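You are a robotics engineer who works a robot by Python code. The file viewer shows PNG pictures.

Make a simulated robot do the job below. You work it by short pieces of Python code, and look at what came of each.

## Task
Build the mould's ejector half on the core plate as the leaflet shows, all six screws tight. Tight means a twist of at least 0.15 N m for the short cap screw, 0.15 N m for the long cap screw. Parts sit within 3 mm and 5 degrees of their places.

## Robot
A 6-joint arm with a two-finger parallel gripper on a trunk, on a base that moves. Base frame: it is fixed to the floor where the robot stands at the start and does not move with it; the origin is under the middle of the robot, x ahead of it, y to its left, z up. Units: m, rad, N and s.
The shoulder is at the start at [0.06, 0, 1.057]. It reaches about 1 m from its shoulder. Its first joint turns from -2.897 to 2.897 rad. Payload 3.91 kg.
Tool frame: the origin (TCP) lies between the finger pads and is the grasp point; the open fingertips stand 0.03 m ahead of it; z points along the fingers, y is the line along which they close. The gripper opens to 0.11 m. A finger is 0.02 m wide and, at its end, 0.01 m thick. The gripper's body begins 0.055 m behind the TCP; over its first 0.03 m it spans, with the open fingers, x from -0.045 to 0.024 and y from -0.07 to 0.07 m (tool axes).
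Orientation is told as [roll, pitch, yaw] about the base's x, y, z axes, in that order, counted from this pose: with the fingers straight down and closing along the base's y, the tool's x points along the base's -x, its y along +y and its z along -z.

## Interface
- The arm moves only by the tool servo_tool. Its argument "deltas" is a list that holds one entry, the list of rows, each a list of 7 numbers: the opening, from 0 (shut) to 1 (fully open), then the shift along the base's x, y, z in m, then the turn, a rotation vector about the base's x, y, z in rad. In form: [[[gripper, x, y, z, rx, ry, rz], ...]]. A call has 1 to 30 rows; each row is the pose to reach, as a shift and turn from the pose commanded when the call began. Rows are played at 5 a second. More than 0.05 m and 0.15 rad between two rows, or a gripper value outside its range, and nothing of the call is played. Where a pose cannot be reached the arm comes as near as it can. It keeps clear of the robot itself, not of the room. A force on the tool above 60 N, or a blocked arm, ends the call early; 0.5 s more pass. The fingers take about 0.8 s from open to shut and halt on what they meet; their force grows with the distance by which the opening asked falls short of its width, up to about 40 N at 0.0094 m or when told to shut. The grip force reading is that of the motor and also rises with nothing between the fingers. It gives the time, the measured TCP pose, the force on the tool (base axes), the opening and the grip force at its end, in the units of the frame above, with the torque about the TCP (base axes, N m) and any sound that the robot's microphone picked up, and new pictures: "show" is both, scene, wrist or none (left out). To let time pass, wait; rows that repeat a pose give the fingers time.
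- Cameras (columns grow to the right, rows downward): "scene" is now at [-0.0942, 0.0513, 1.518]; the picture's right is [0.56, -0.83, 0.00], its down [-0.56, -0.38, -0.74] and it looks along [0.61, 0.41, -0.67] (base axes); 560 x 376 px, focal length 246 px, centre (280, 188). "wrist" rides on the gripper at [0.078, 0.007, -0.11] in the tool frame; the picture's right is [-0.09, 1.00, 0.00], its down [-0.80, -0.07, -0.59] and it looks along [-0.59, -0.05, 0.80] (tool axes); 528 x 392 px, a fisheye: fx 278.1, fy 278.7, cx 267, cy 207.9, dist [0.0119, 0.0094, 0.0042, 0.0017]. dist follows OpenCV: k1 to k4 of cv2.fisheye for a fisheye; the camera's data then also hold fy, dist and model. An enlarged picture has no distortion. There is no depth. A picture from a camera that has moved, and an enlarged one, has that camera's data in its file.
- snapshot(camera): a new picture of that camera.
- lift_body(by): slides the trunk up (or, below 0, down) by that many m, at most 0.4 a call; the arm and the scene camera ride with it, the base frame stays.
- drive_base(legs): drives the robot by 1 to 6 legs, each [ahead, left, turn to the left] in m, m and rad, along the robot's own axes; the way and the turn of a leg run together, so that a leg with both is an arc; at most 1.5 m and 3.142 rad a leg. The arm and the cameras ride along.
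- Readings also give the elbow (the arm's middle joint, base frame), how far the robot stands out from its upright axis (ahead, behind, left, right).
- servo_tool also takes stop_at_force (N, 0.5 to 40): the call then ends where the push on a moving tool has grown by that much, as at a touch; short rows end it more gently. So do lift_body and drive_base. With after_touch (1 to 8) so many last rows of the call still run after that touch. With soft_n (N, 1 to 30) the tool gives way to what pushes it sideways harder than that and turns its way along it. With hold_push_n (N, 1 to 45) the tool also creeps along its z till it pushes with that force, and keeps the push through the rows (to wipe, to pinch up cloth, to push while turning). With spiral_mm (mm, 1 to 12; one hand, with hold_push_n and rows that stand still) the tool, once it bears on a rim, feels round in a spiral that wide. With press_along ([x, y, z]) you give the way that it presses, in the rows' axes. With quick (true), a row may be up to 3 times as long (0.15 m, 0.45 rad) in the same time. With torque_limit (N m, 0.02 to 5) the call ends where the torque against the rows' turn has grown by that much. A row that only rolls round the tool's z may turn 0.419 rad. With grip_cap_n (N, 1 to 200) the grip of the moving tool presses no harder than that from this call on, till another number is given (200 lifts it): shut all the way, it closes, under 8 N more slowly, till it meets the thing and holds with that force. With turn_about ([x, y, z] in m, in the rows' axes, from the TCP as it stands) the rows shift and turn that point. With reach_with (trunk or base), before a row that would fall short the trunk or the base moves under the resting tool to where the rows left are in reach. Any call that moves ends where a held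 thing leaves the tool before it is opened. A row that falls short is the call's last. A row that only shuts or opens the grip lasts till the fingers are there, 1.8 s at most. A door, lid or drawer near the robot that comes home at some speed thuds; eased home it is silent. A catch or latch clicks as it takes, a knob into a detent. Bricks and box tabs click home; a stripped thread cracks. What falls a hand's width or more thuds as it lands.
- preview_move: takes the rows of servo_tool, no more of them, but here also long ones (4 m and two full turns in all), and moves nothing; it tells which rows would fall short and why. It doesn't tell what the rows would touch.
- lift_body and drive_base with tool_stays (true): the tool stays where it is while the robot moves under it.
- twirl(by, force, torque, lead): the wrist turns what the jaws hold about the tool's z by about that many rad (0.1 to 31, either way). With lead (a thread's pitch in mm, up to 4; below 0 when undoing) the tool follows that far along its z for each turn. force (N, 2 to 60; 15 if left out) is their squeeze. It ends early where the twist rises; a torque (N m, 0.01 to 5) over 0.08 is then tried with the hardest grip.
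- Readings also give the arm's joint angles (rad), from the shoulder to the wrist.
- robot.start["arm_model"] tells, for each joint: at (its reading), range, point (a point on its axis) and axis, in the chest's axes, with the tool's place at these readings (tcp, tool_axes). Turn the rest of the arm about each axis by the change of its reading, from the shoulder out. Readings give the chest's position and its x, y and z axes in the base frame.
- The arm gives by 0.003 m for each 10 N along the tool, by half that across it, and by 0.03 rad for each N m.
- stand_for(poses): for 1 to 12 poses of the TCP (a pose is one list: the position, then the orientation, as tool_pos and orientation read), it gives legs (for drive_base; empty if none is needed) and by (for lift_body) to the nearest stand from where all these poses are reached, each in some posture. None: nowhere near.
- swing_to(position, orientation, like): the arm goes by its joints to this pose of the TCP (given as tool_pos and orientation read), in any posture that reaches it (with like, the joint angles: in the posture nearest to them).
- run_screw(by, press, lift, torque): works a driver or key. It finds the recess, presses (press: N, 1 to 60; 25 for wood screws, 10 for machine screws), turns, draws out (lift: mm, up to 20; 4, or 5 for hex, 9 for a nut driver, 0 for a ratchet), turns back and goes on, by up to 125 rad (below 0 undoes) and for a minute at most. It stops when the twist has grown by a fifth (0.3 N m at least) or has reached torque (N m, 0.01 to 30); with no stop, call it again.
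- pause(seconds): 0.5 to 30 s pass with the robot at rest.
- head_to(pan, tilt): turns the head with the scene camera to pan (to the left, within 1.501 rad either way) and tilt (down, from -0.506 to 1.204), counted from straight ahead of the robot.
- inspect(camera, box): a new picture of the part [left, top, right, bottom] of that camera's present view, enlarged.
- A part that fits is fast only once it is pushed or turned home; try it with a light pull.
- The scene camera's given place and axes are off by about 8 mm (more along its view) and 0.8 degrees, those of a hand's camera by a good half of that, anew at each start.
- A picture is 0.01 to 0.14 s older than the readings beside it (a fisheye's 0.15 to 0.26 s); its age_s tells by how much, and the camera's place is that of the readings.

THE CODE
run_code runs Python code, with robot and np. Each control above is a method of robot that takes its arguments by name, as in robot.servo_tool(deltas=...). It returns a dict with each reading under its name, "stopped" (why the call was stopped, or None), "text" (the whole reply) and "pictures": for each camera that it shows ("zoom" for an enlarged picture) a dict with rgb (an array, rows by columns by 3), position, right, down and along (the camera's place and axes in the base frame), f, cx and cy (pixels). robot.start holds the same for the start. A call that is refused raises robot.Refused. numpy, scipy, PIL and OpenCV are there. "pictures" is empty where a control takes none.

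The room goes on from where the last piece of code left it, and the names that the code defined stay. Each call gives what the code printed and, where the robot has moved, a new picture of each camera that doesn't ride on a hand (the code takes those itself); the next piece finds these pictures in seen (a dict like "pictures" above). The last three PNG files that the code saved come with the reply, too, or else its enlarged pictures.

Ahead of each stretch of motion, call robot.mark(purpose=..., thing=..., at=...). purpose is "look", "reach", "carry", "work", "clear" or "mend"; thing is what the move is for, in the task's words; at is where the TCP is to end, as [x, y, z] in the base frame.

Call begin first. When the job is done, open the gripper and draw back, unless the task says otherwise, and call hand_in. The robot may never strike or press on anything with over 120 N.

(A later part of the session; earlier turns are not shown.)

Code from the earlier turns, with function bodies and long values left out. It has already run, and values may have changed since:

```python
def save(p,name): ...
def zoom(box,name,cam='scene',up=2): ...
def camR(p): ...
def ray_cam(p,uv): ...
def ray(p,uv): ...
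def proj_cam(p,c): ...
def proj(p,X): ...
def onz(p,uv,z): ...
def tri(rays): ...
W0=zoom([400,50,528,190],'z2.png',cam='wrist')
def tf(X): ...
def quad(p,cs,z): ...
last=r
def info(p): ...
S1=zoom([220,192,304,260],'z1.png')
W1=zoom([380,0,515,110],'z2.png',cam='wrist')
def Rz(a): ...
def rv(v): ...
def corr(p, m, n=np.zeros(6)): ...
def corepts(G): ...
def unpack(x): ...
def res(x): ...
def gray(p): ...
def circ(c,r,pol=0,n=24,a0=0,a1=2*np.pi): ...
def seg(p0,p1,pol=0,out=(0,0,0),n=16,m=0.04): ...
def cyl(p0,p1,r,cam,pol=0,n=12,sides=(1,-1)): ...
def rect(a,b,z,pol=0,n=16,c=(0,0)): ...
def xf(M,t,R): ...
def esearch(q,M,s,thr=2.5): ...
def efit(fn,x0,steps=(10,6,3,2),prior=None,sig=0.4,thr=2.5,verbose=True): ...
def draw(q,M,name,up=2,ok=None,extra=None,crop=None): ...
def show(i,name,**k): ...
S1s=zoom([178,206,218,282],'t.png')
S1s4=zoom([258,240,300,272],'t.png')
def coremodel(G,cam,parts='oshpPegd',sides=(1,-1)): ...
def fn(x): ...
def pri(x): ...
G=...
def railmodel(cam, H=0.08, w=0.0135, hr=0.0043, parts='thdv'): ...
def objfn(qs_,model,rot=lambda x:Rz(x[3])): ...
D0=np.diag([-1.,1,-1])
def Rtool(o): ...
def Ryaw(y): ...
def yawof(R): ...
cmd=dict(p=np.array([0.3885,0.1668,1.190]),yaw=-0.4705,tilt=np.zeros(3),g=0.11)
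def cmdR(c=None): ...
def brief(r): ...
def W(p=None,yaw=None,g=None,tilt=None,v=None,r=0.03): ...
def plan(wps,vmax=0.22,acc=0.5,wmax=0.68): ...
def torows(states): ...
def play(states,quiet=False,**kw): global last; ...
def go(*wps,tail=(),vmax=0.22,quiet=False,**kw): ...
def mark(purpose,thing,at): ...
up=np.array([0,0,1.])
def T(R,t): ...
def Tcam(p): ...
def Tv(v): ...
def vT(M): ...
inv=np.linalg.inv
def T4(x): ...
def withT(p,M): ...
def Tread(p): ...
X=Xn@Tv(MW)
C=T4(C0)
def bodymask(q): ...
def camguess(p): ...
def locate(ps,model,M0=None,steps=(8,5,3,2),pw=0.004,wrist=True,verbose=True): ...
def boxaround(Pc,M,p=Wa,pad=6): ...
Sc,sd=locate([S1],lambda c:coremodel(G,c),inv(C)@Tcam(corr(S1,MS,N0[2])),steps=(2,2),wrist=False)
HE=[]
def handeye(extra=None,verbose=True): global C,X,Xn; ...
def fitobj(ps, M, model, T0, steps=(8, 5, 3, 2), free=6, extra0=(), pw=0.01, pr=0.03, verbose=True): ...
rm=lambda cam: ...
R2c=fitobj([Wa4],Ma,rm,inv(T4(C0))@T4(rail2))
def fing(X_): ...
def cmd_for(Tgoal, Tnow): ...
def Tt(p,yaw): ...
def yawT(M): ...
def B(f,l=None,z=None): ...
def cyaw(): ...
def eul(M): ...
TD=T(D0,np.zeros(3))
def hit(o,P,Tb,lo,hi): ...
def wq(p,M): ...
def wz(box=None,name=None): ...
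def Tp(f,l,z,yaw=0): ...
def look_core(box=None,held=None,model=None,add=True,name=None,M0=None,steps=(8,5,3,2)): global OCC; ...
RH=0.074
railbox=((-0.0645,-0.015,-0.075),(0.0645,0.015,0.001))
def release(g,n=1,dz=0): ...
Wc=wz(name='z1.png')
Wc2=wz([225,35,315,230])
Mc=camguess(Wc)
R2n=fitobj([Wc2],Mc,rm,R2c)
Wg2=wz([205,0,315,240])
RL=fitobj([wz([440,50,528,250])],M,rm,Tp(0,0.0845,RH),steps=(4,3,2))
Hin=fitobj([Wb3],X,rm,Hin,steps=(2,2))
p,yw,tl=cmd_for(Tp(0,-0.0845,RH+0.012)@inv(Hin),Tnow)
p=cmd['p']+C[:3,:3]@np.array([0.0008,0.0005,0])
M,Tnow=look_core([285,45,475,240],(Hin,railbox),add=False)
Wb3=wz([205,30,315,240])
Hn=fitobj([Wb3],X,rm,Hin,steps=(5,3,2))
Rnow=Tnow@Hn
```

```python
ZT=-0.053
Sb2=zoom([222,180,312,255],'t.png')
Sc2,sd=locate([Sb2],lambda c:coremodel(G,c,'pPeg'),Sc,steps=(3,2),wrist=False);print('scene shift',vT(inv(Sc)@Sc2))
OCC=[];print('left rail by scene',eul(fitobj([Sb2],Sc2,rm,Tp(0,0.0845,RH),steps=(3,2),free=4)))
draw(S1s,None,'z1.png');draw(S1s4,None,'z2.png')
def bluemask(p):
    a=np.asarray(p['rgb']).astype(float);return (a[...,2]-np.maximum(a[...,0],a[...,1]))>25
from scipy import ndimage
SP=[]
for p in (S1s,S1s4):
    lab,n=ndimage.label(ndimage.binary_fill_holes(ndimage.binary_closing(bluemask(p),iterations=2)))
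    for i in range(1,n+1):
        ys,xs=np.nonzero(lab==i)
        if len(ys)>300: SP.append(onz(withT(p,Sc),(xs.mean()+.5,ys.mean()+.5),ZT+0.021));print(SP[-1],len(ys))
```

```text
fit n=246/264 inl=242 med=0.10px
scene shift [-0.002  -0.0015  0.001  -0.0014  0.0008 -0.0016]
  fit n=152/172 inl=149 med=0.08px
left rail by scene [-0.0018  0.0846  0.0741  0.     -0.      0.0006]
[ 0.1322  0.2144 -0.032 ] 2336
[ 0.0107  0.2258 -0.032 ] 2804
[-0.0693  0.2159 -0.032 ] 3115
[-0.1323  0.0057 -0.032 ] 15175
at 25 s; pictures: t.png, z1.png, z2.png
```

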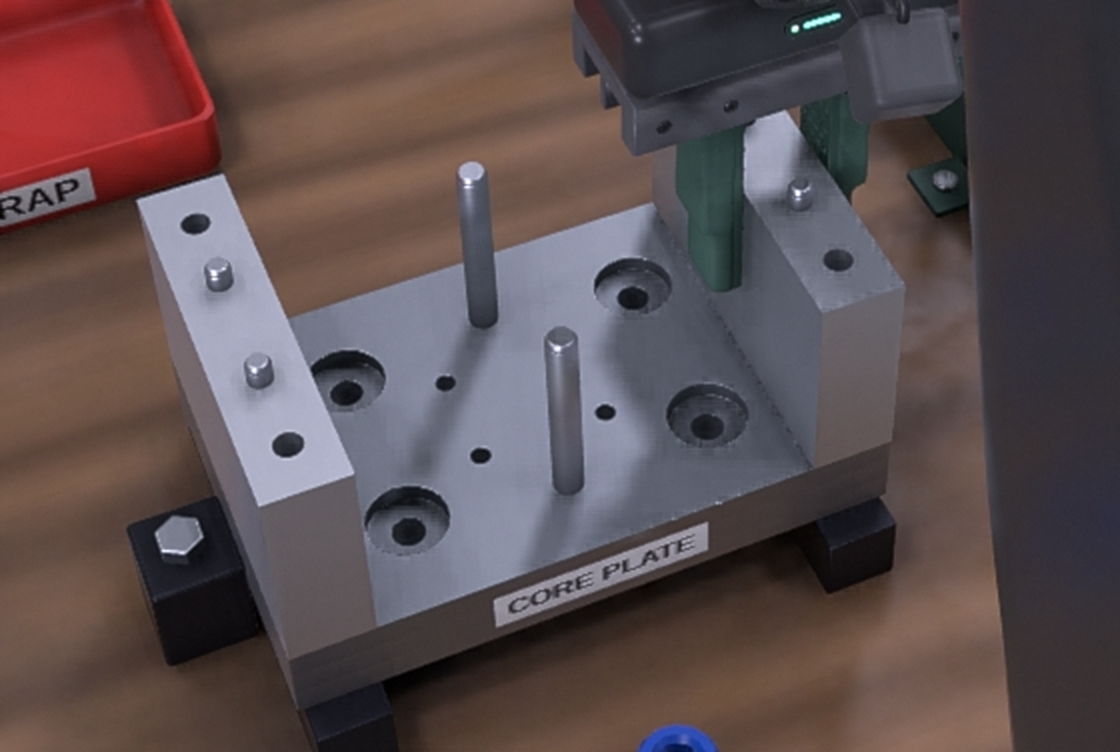

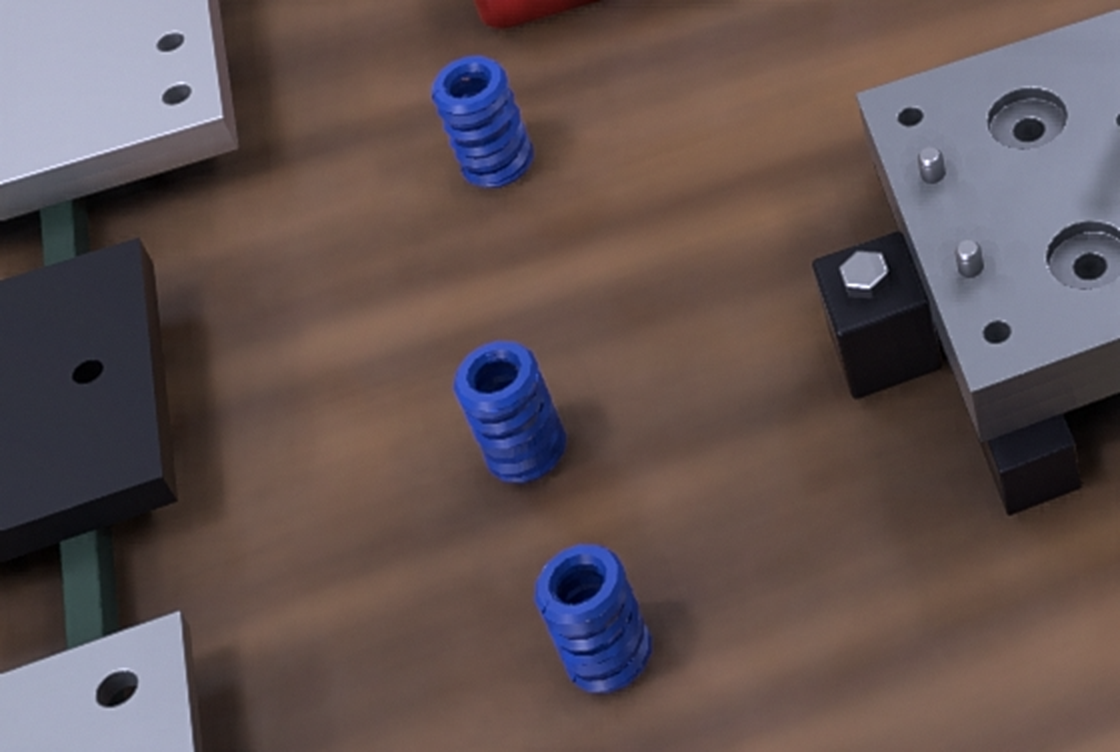

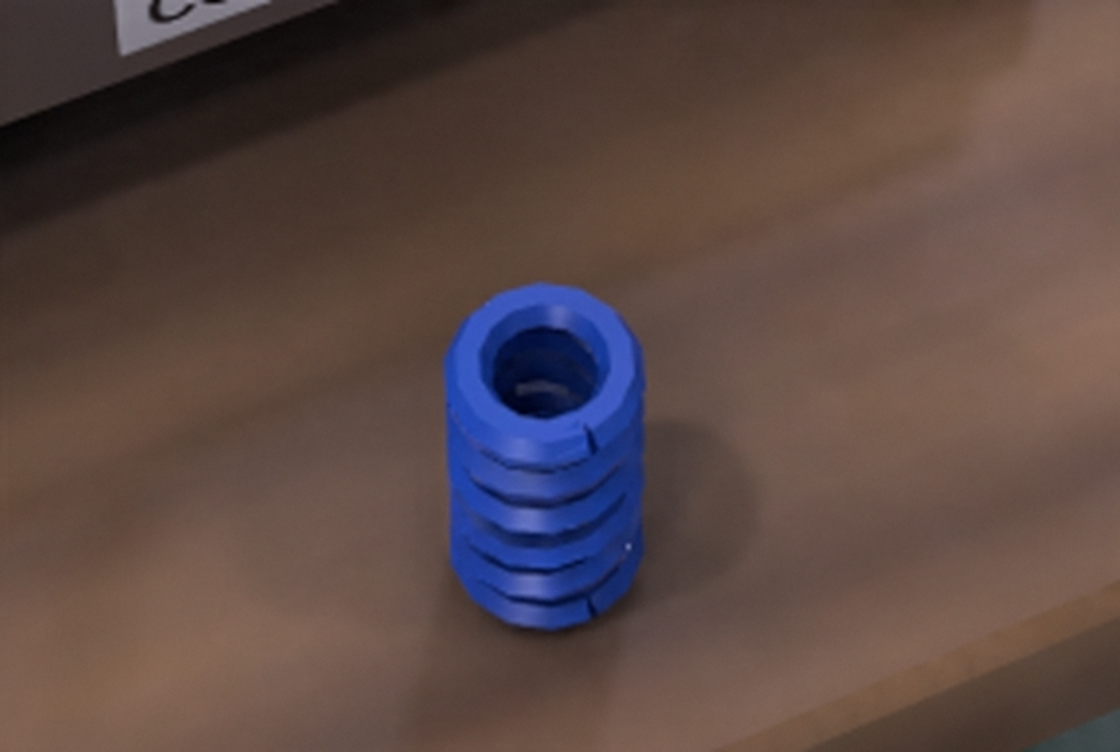

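```python
def springmodel(cam,ri=0.0073,ro=0.0112,h=0.041,bottom=True):
    # origin: middle of the top
    a=np.arctan2(cam[1],cam[0])
    o=[circ((0,0,0),ri,1,24),cyl((0,0,-0.003),(0,0,-h+0.003),ro,cam,0,14),circ((0,0,-0.0005),ro-0.0008,0,10,a+np.pi-1.0,a+np.pi+1.0)]
    if bottom:o.append(circ((0,0,-h+0.001),ro-0.0005,0,10,a-1.0,a+1.0))
    return np.vstack(o)
vs=[withT(S1s4,Sc),withT(W0,HE[0][1]),withT(W1,HE[1][1])]
P,e=tri([ray(vs[0],(545/2,361/2)),ray(vs[1],(495/2,286/2)),ray(vs[2],(194/2,221/2))]);print(P,e)
x=efit(objfn(vs,lambda cam,x:springmodel(cam,x[3],x[4],x[5]),rot=lambda x:np.eye(3)),np.r_[P,0.0073,0.0112,0.041],steps=(4,3,2));print(x);show(0,'z2.png')
SPR=x[3:6].copy();SH=x[5];ZS=x[2];SP[3]=x[:3].copy()
for i in range(3):SP[i][2]=ZS
go(W(cmd['p']-0.0018*up),vmax=0.02)
mark('clear','spacer block (second)',B(0,-0.0845,0.14))
release(0.045,dz=0.0005)
FIX=[(Tp(0,s*0.0845,RH),)+railbox for s in (1,-1)]
mark('reach','spring (first)',B(SP[3])+0.012*up)
go(W(B(0,-0.0845,0.145),tilt=np.zeros(3),r=0.025),W(B(SP[3][0],SP[3][1],0.135),cyaw()-np.pi/2,0.042,r=0.03),W(B(SP[3])+0.05*up))
Wd=wz(name='z1.png')
```

```text
[-0.134   0.0064 -0.0079] [0.0001643721609405334, 0.0005135153618411533, 0.00043196034425365917]
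  fit n=212/216 inl=201 med=0.19px
[-0.1338  0.0063 -0.008   0.0077  0.012   0.0431]
t=25.8 pos [0.5004, 0.4008, 0.9634] ori [0.0, 0.003, 0.541] F [0.7, -0.3, -0.5] M [0.04, -0.08, -0.03] gap 0.0268 gf 40.3 | cmd [0.5021 0.4019 0.9599] 0.5444 stop: None {"joints allow a turn about the tool's z of": [2.967, -2.967]}
t=31.4 pos [0.3365, 0.4102, 0.9408] ori [-0.002, -0.003, -1.021] F [0.6, -0.4, 0.3] M [0.02, -0.02, 0.0] gap 0.043 gf 0.1 | cmd [0.338  0.4097 0.9422] -1.0269 stop: None {"joints allow a turn about the tool's z of": [1.222, -4.712]}
at 31 s; pictures: scene, z2.png, z1.png
```

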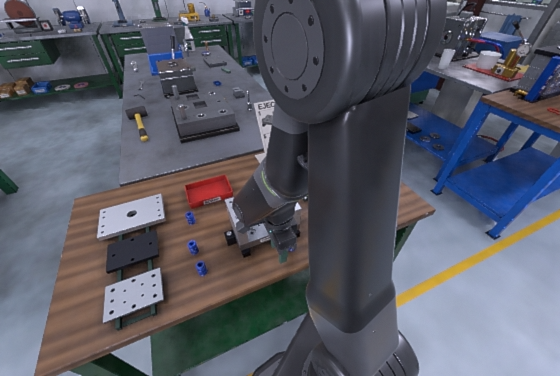

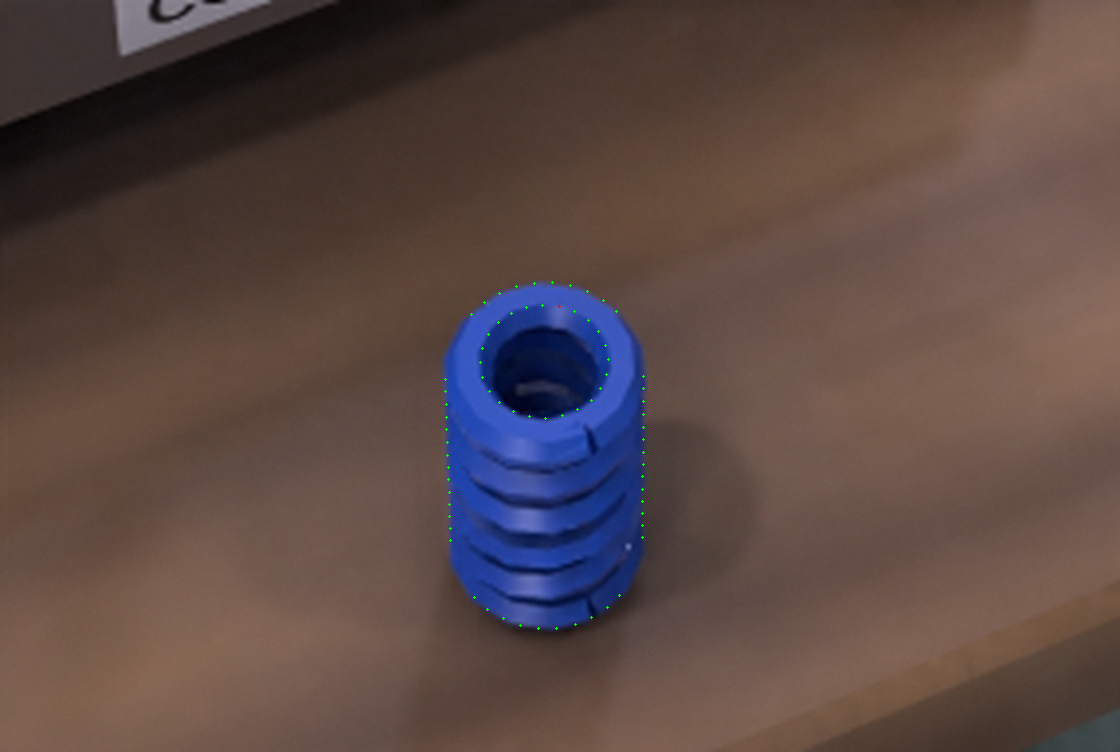

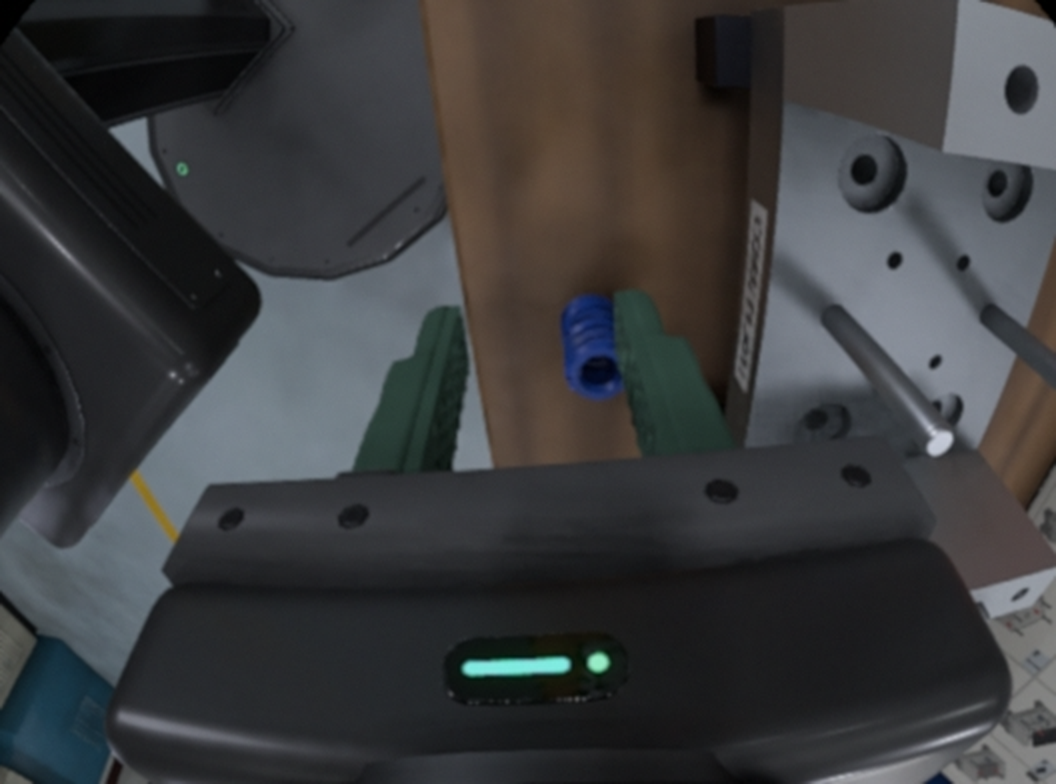

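```python
print(last['text'])
M0=camguess(Wd);OCC=list(FIX)
draw(withT(Wd,M0),np.vstack([coremodel(G,M0[:3,3]),xf(springmodel(M0[:3,3]-SP[3],*SPR),SP[3],np.eye(3))]),'z1.png')
Sd=zoom([240,215,320,280],'z2.png');draw(withT(Sd,Sc2),np.vstack([coremodel(G,Sc2[:3,3]),xf(springmodel(Sc2[:3,3]-SP[3],*SPR),SP[3],np.eye(3))]),'z2.png')
print(seen['scene']['position'],S1['position'])
```

```text
clock: 31.4
tool_pos: [0.3365, 0.4102, 0.9408]
orientation: [-0.002, -0.003, -1.021]
contact_force: [0.6, -0.4, 0.3]
moment: [0.02, -0.02, 0.0]
finger_gap: 0.043
finger_force: 0.1
joint angles: [-1.23, 0.435, 0.0, 2.084, 0.0, 0.623, 1.785]
elbow: [0.1657, 0.339, 1.4697]
joints allow a turn about the tool's z of: [1.222, -4.712]
trunk travel left (down, up): [-0.472, 0.068]
robot x, y, heading: [0.0175, 0.2721, -0.472]
stands out: [0.28, 0.28, 0.346, 0.28]
chest position: [0.0168, 0.2734, 1.0573]
chest axes: [[0.8919, -0.4522, 0.0001], [0.4522, 0.8919, -0.001], [0.0004, 0.0009, 1.0]]
head pan, tilt: [0.593, 0.735]
[-0.0447  0.3623  1.518 ] [-0.0454  0.3599  1.5181]
at 31 s; pictures: z1.png, z2.png
```

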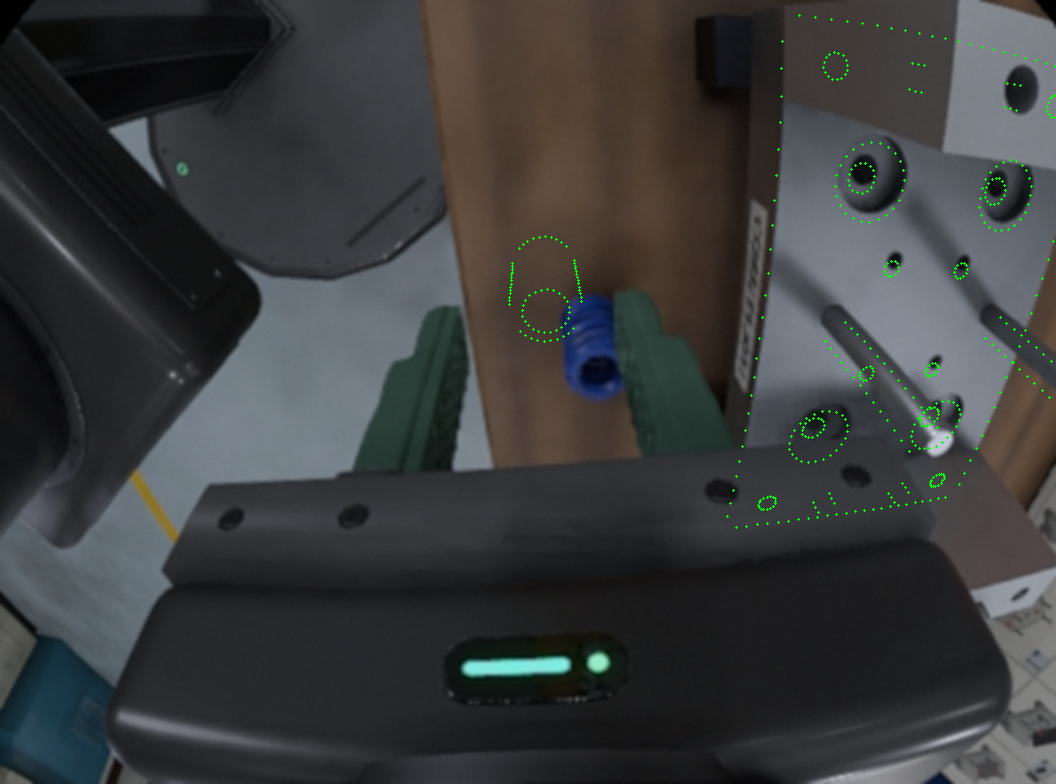

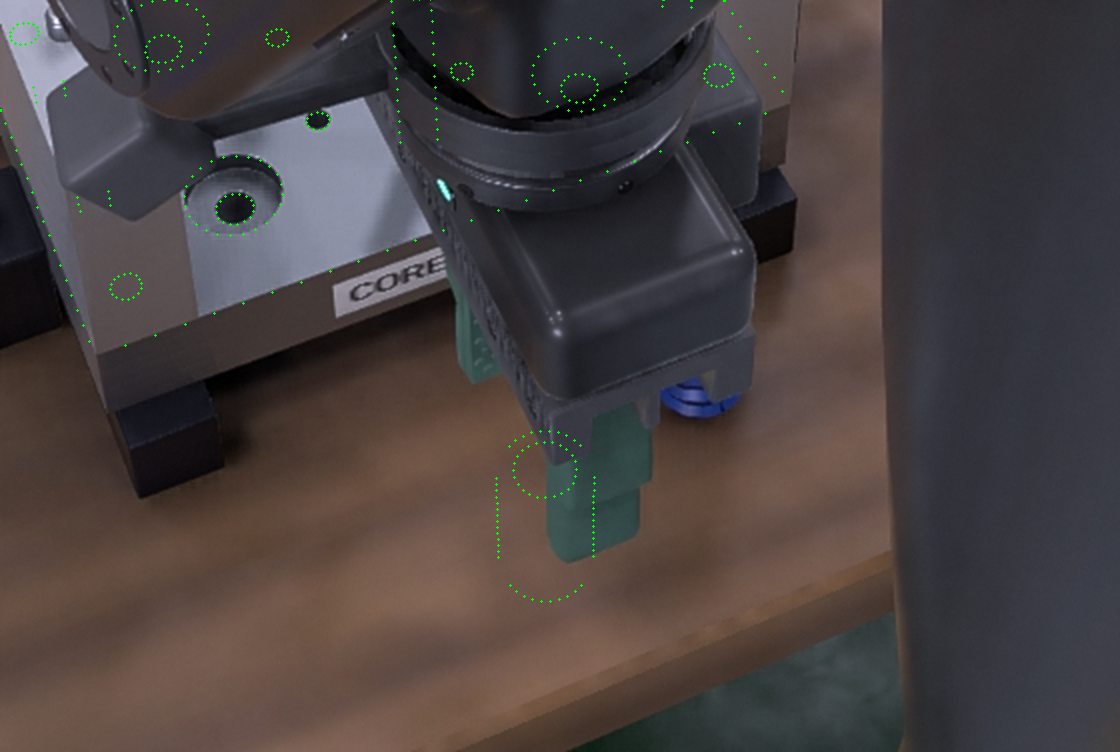

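```python
def asm(cam,parts='pPeg',rails=True):
    o=[coremodel(G,cam,parts),seg((-0.063,-0.07,0),(-0.063,0.07,0),0,(-1,0,0),20),seg((0.063,-0.07,0),(0.063,0.07,0),0,(1,0,0),20)]
    if rails:
        for s in (1,-1):
            t=np.array([0,s*0.0845,RH]);o.append(xf(railmodel(cam-t,H=0.07,w=0.01355,hr=0.00445,parts='th'),t,np.eye(3)))
    return np.vstack(o)
M,Tnow=look_core([370,20,528,240],model=lambda c:asm(c,rails=False),name='z1.png',steps=(14,10,6,3,2),add=False)
Ws=wz([255,130,335,215]);q=wq(Ws,M);OCC=[]
P=onz(withT(Wd,M),(597/2,373/2),ZS);print(P)
sm=lambda cam:springmodel(cam,*SPR)
Sp=fitobj([Ws],M,sm,T(np.eye(3),P),free=4,steps=(10,6,3,2));print(eul(Sp));show(0,'z2.png')
Sall=zoom([90,170,330,331],'z3.png')
```

```text
fit n=219/304 inl=209 med=0.17px
  tool in core [-0.1372  0.0063  0.0423 -0.0023 -0.0008 -1.5685] sd 0.00019 vs readings [-0.0013 -0.0022  0.0016]
[-0.1196 -0.0219 -0.008 ]
  fit n=43/72 inl=32 med=0.55px
[-0.1185 -0.0227 -0.008   0.      0.      0.0002]
at 31 s; pictures: z1.png, z2.png, z3.png
```

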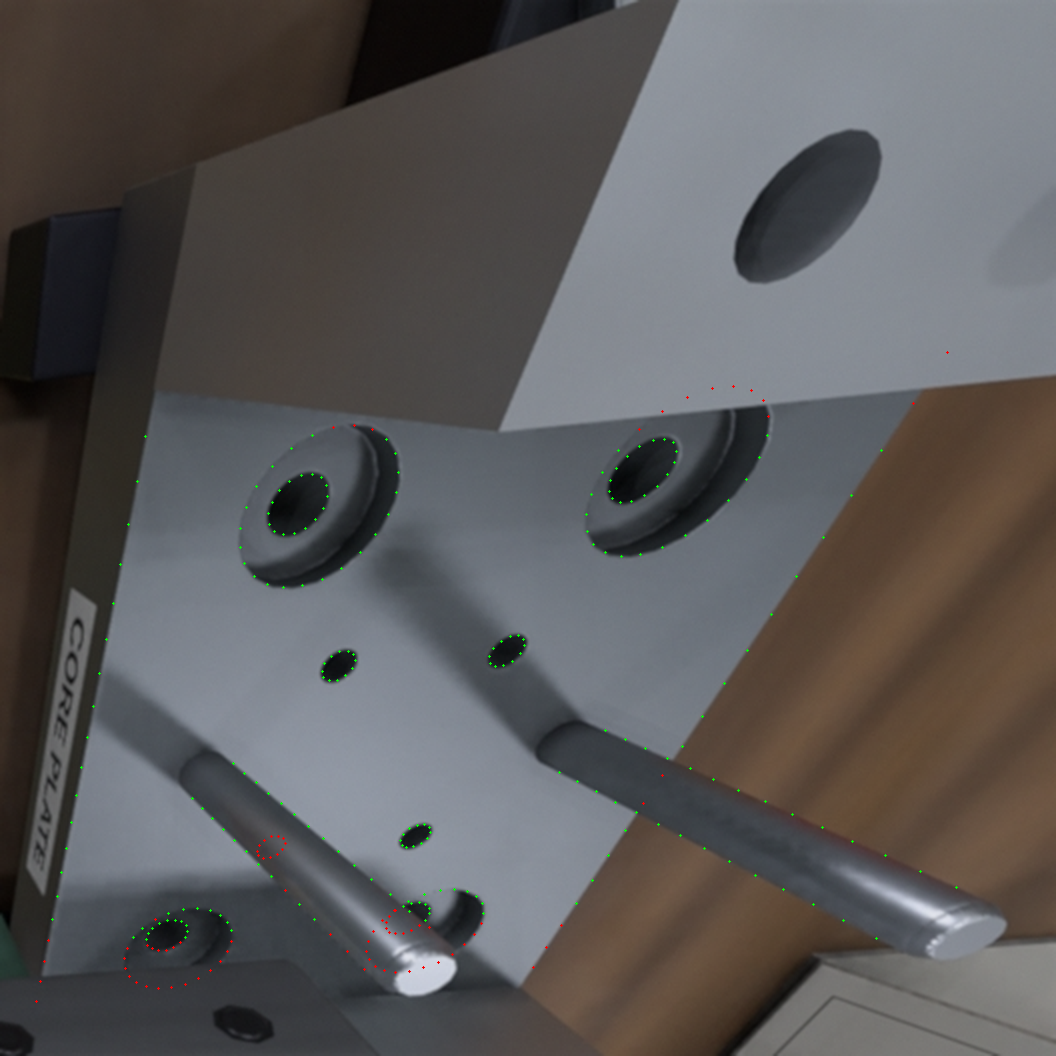

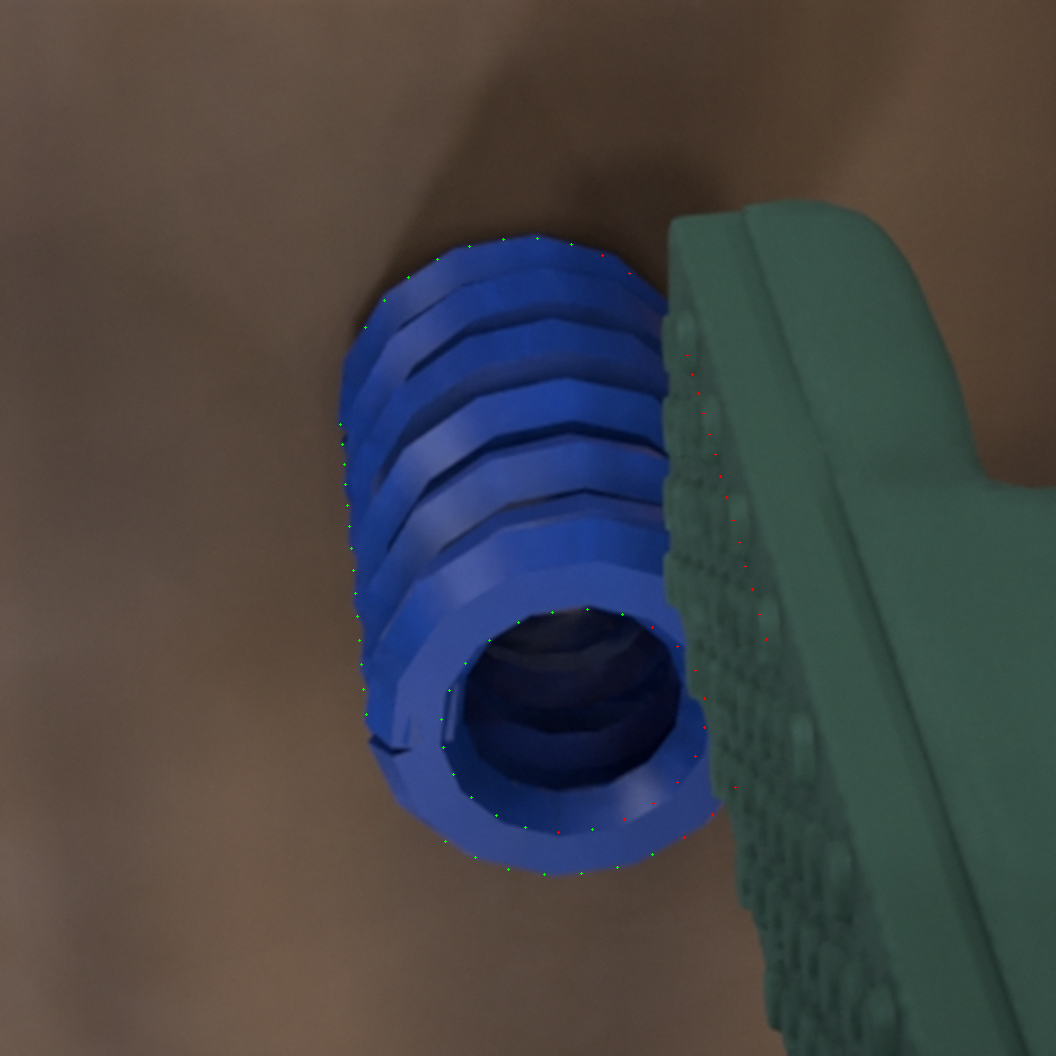

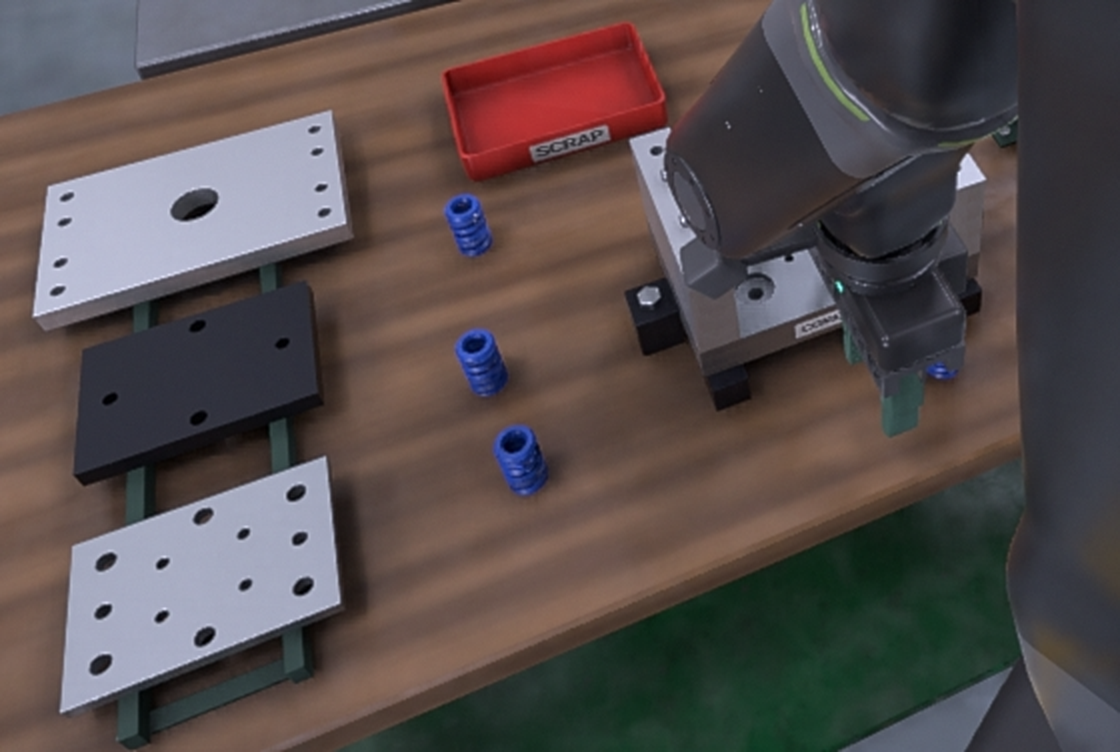

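```python
r=robot.pause(seconds=0.6);last=r;brief(r)
Wd=wz(name='z1.png');Sd=zoom([240,215,320,280],'z2.png')
```

```text
t=32.0 pos [0.3365, 0.4102, 0.9412] ori [-0.002, -0.001, -1.021] F [-0.4, 0.5, 0.5] M [-0.03, 0.02, 0.02] gap 0.043 gf 0.1 | cmd [0.338  0.4097 0.9422] -1.0269 stop: None {'mean force': [0.05, 0.03, 0.26]}
at 32 s; pictures: scene, z1.png, z2.png
```

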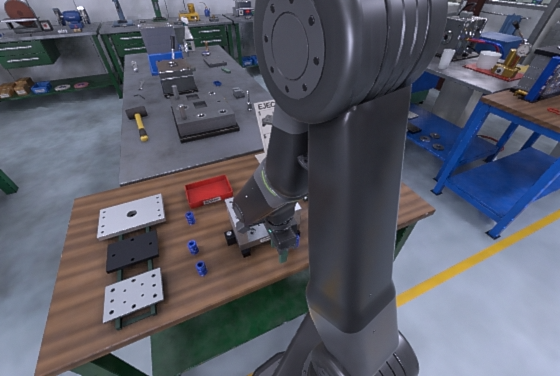

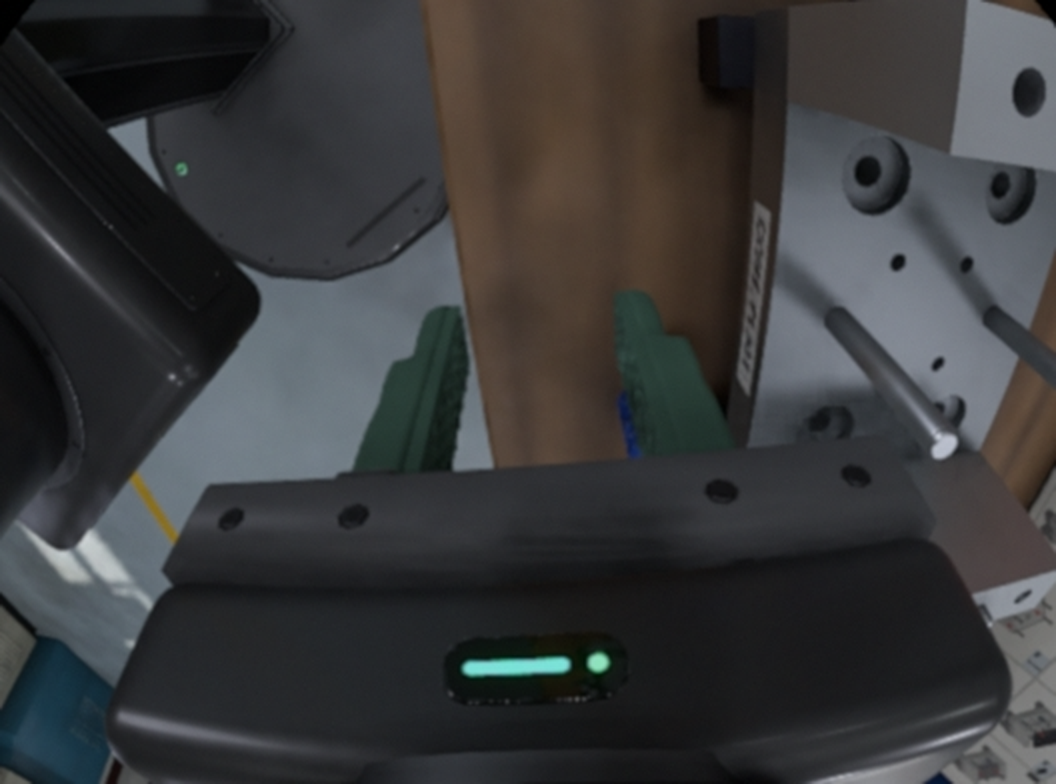

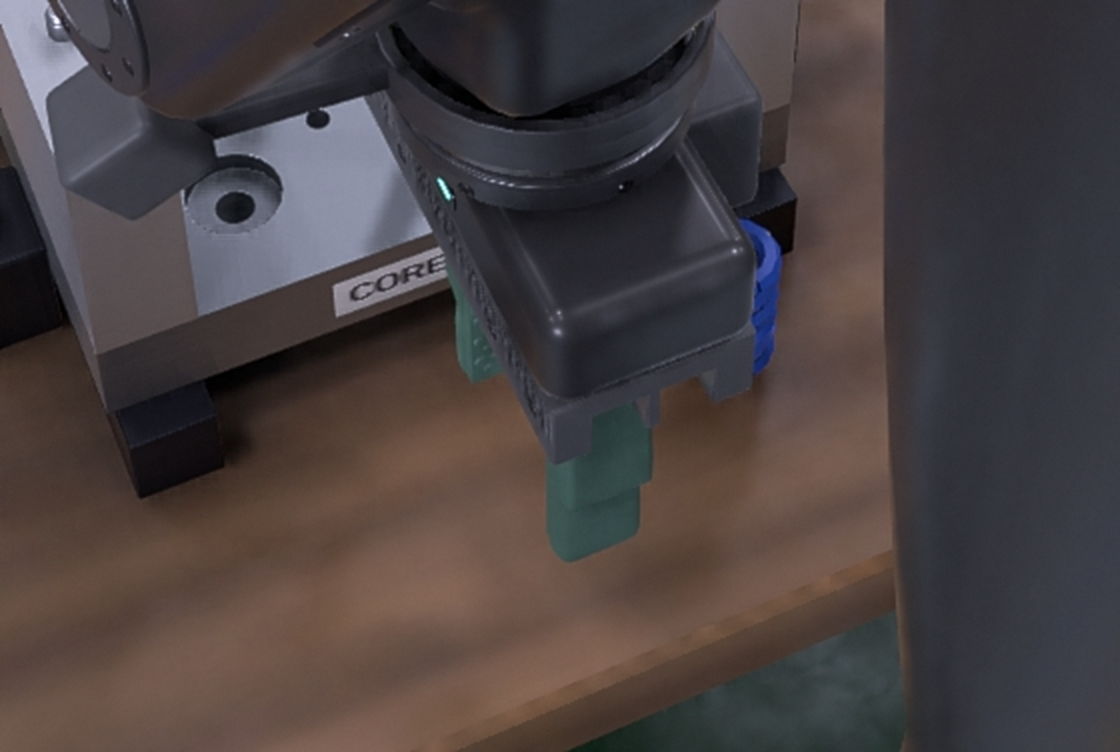

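```python
Mold=M.copy()
M,Tnow=look_core([370,20,528,240],model=lambda c:asm(c,rails=False),steps=(10,6,3,2),add=False);print('lag',M[:3,3]-Mold[:3,3])
Sd=zoom([278,225,314,255],'z2.png');gray(Sd)
Sd0=zoom([222,200,322,270],'t.png')
draw(withT(Sd0,Sc2),coremodel(G,Sc2[:3,3]),'z1.png')
```

```text
fit n=211/304 inl=201 med=0.19px
  tool in core [-0.138   0.0064  0.041  -0.0017 -0.0002 -1.5681] sd 0.00019 vs readings [-0.002 -0.002 -0.   ]
lag [-0.0008  0.     -0.0012]
at 32 s; pictures: z2.png, t.png, z1.png
```

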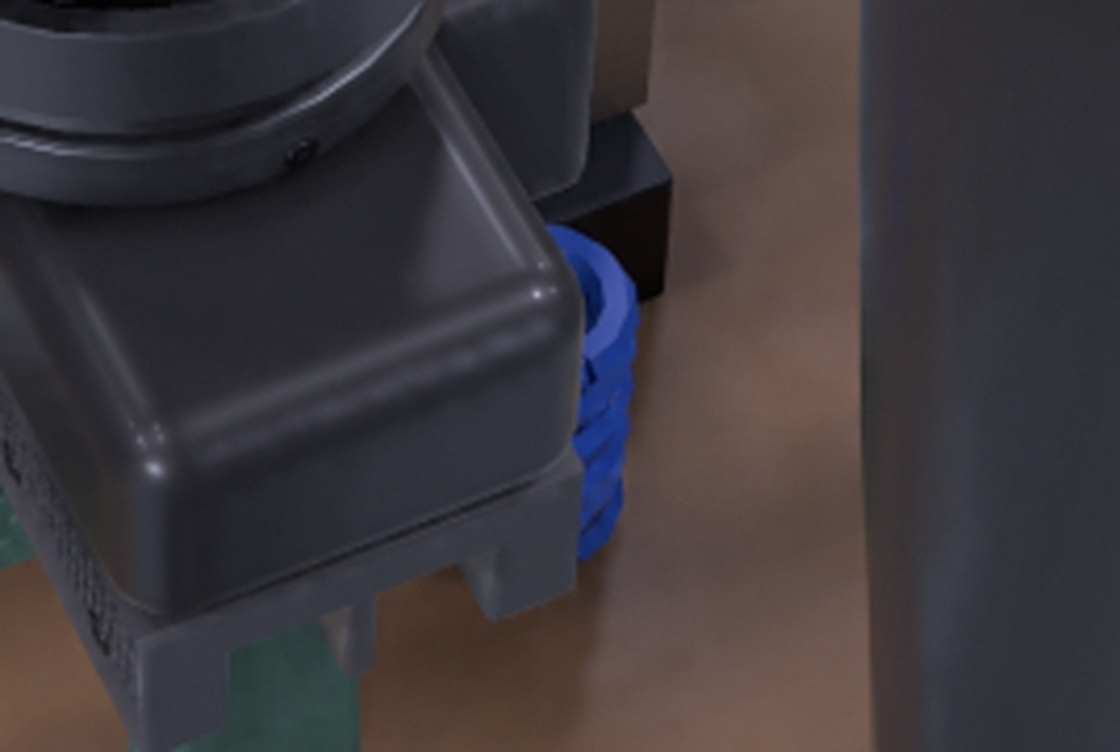

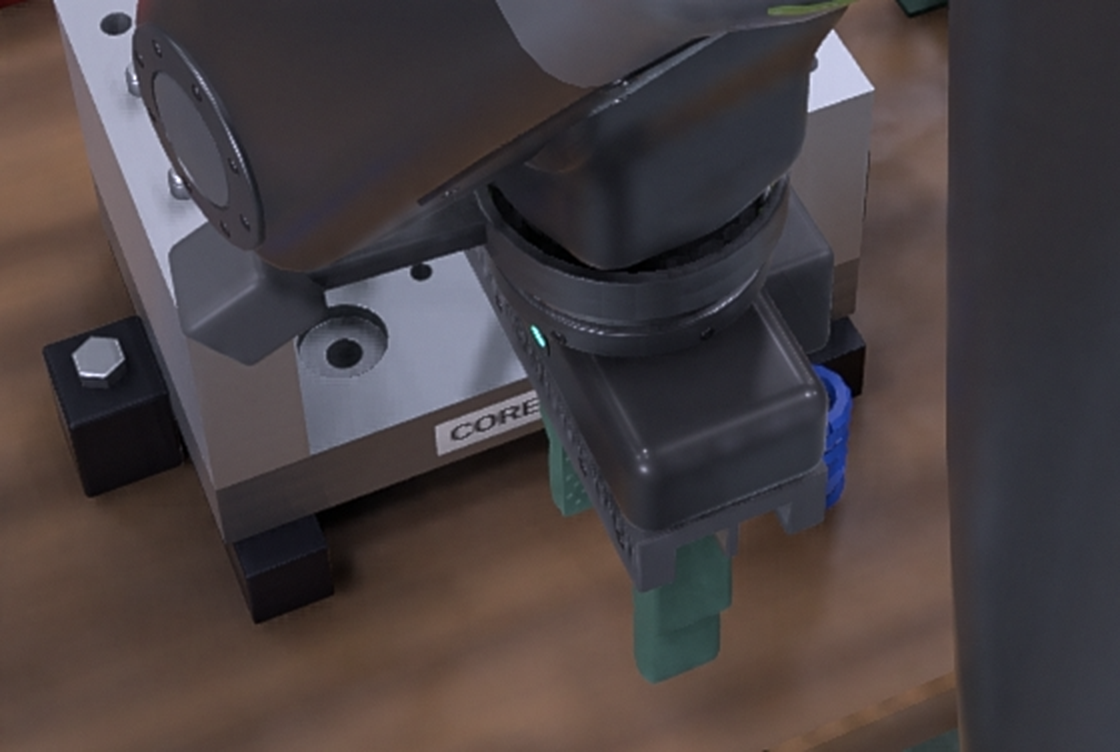

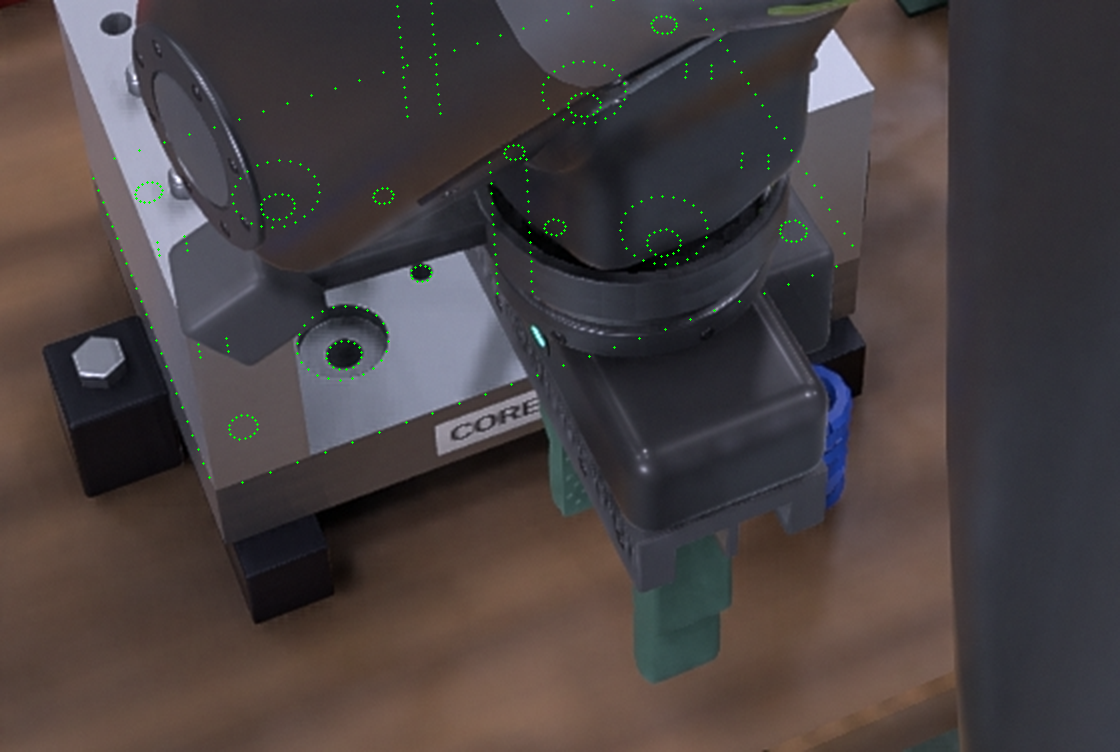

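```python
HE.append((wz(),M,np.r_[np.ones(3)*0.0002,np.ones(3)*0.0007]));handeye(fing)
Tnow=M@inv(X);print(eul(Tnow@TD))
q=withT(Sd,Sc2);P=onz(q,(548/2,303/2),ZS);print(P)
draw(q,xf(sm(Sc2[:3,3]-P),P,np.eye(3)),'z1.png')
q=withT(Wd,M);draw(q,xf(sm(M[:3,3]-P),P,np.eye(3)),'z2.png')
ph=np.radians(16)
def tiltvec(yaw,ph): return -ph*np.array([-np.sin(yaw),np.cos(yaw),0])   # top of the hand leans to the camera's side
Rg=rv(tiltvec(cyaw(),ph))@Ryaw(cyaw());print(Rg[:,2])
tip=B(P)-0.017*up;pg=tip-0.03*Rg[:,2]
st=plan([W(B(-0.135,-0.03,0.075),cyaw()-0.9,tilt=tiltvec(cyaw()-0.9,0.15)),W(pg-0.04*Rg[:,2],cyaw(),tilt=tiltvec(cyaw(),ph)),W(pg)])
print(len(st),robot.preview_move(deltas=[torows(st)])['text'])
```

```text
C [0.4568 0.4742 0.9002 0.5439] [0.0004 0.0003 0.0006 0.0013] 
X [ 0.0765  0.0047 -0.1146 -0.486  -0.527   1.6023] [0.0002 0.0004 0.0005 0.0005 0.0009 0.0011] rms 1.1546909958696754
[-0.138   0.0073  0.041  -0.0019 -0.0012 -1.5678]
[-0.0965 -0.0658 -0.008 ]
[ 0.2359  0.1426 -0.9613]
15 every row is in reach
at 32 s; pictures: scene, z1.png, z2.png
```

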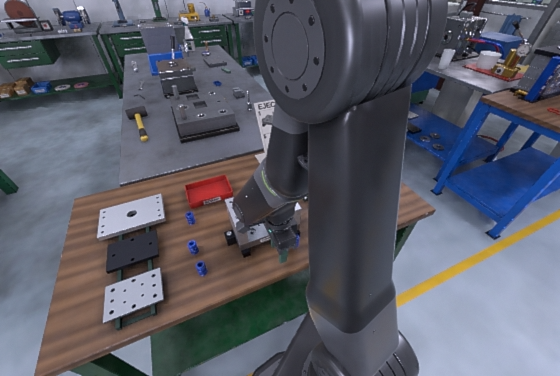

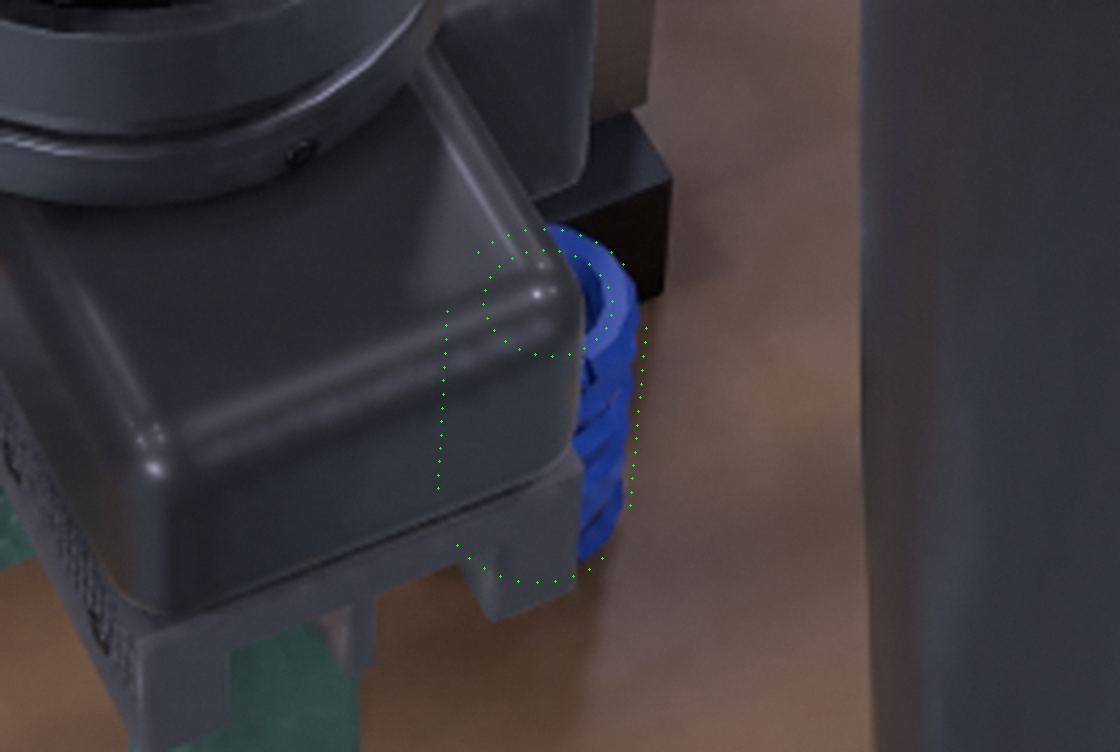

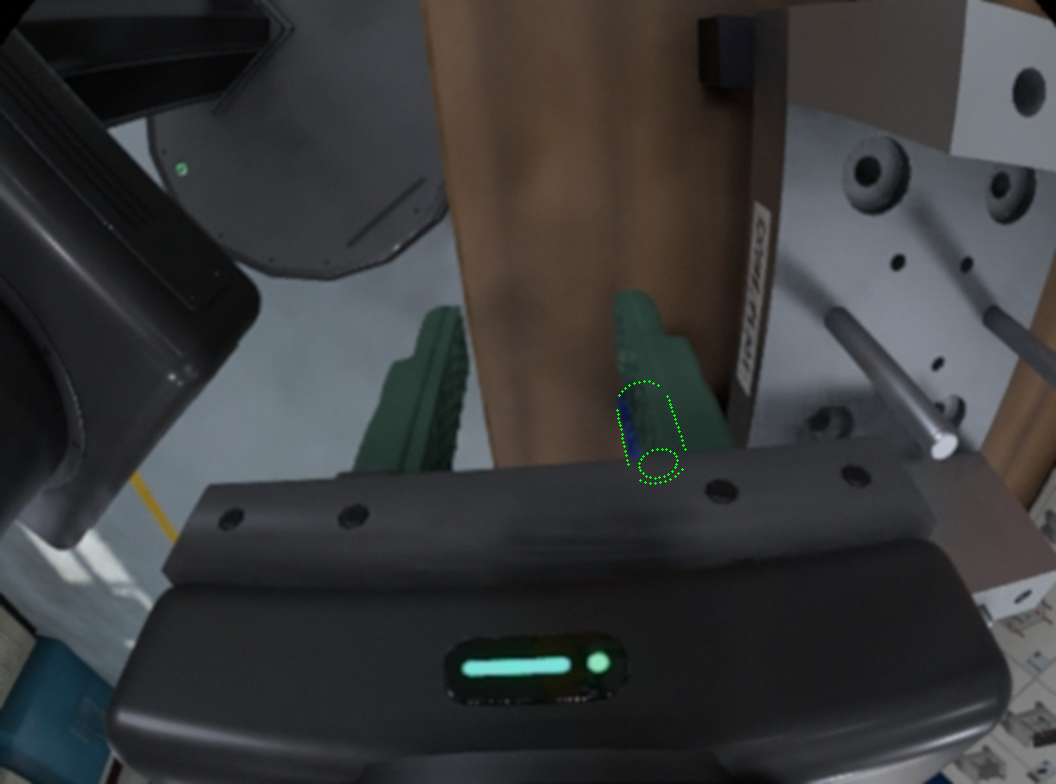

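```python
P=np.array([-0.0957,-0.0648,ZS])
pg=B(P)-0.009*up+(0.009-0.03)*Rg[:,2]
mark('reach','spring (first)',pg)
go(W(B(-0.13,-0.03,0.05),cyaw()-0.75,tilt=tiltvec(cyaw()-0.75,0.15)),W(pg-0.036*Rg[:,2],cyaw(),tilt=tiltvec(cyaw(),ph)),tail=(None,))
Wd=wz(name='z1.png')
```

```text
t=35.3 pos [0.3935, 0.3609, 0.9389] ori [0.0, -0.279, 0.542] F [0.4, -0.1, -0.1] M [-0.02, -0.04, 0.0] gap 0.043 gf 0.1 | cmd [0.395  0.3611 0.9379] 0.5439 stop: None {"joints allow a turn about the tool's z of": [2.967, -2.967]}
at 35 s; pictures: scene, z1.png
```

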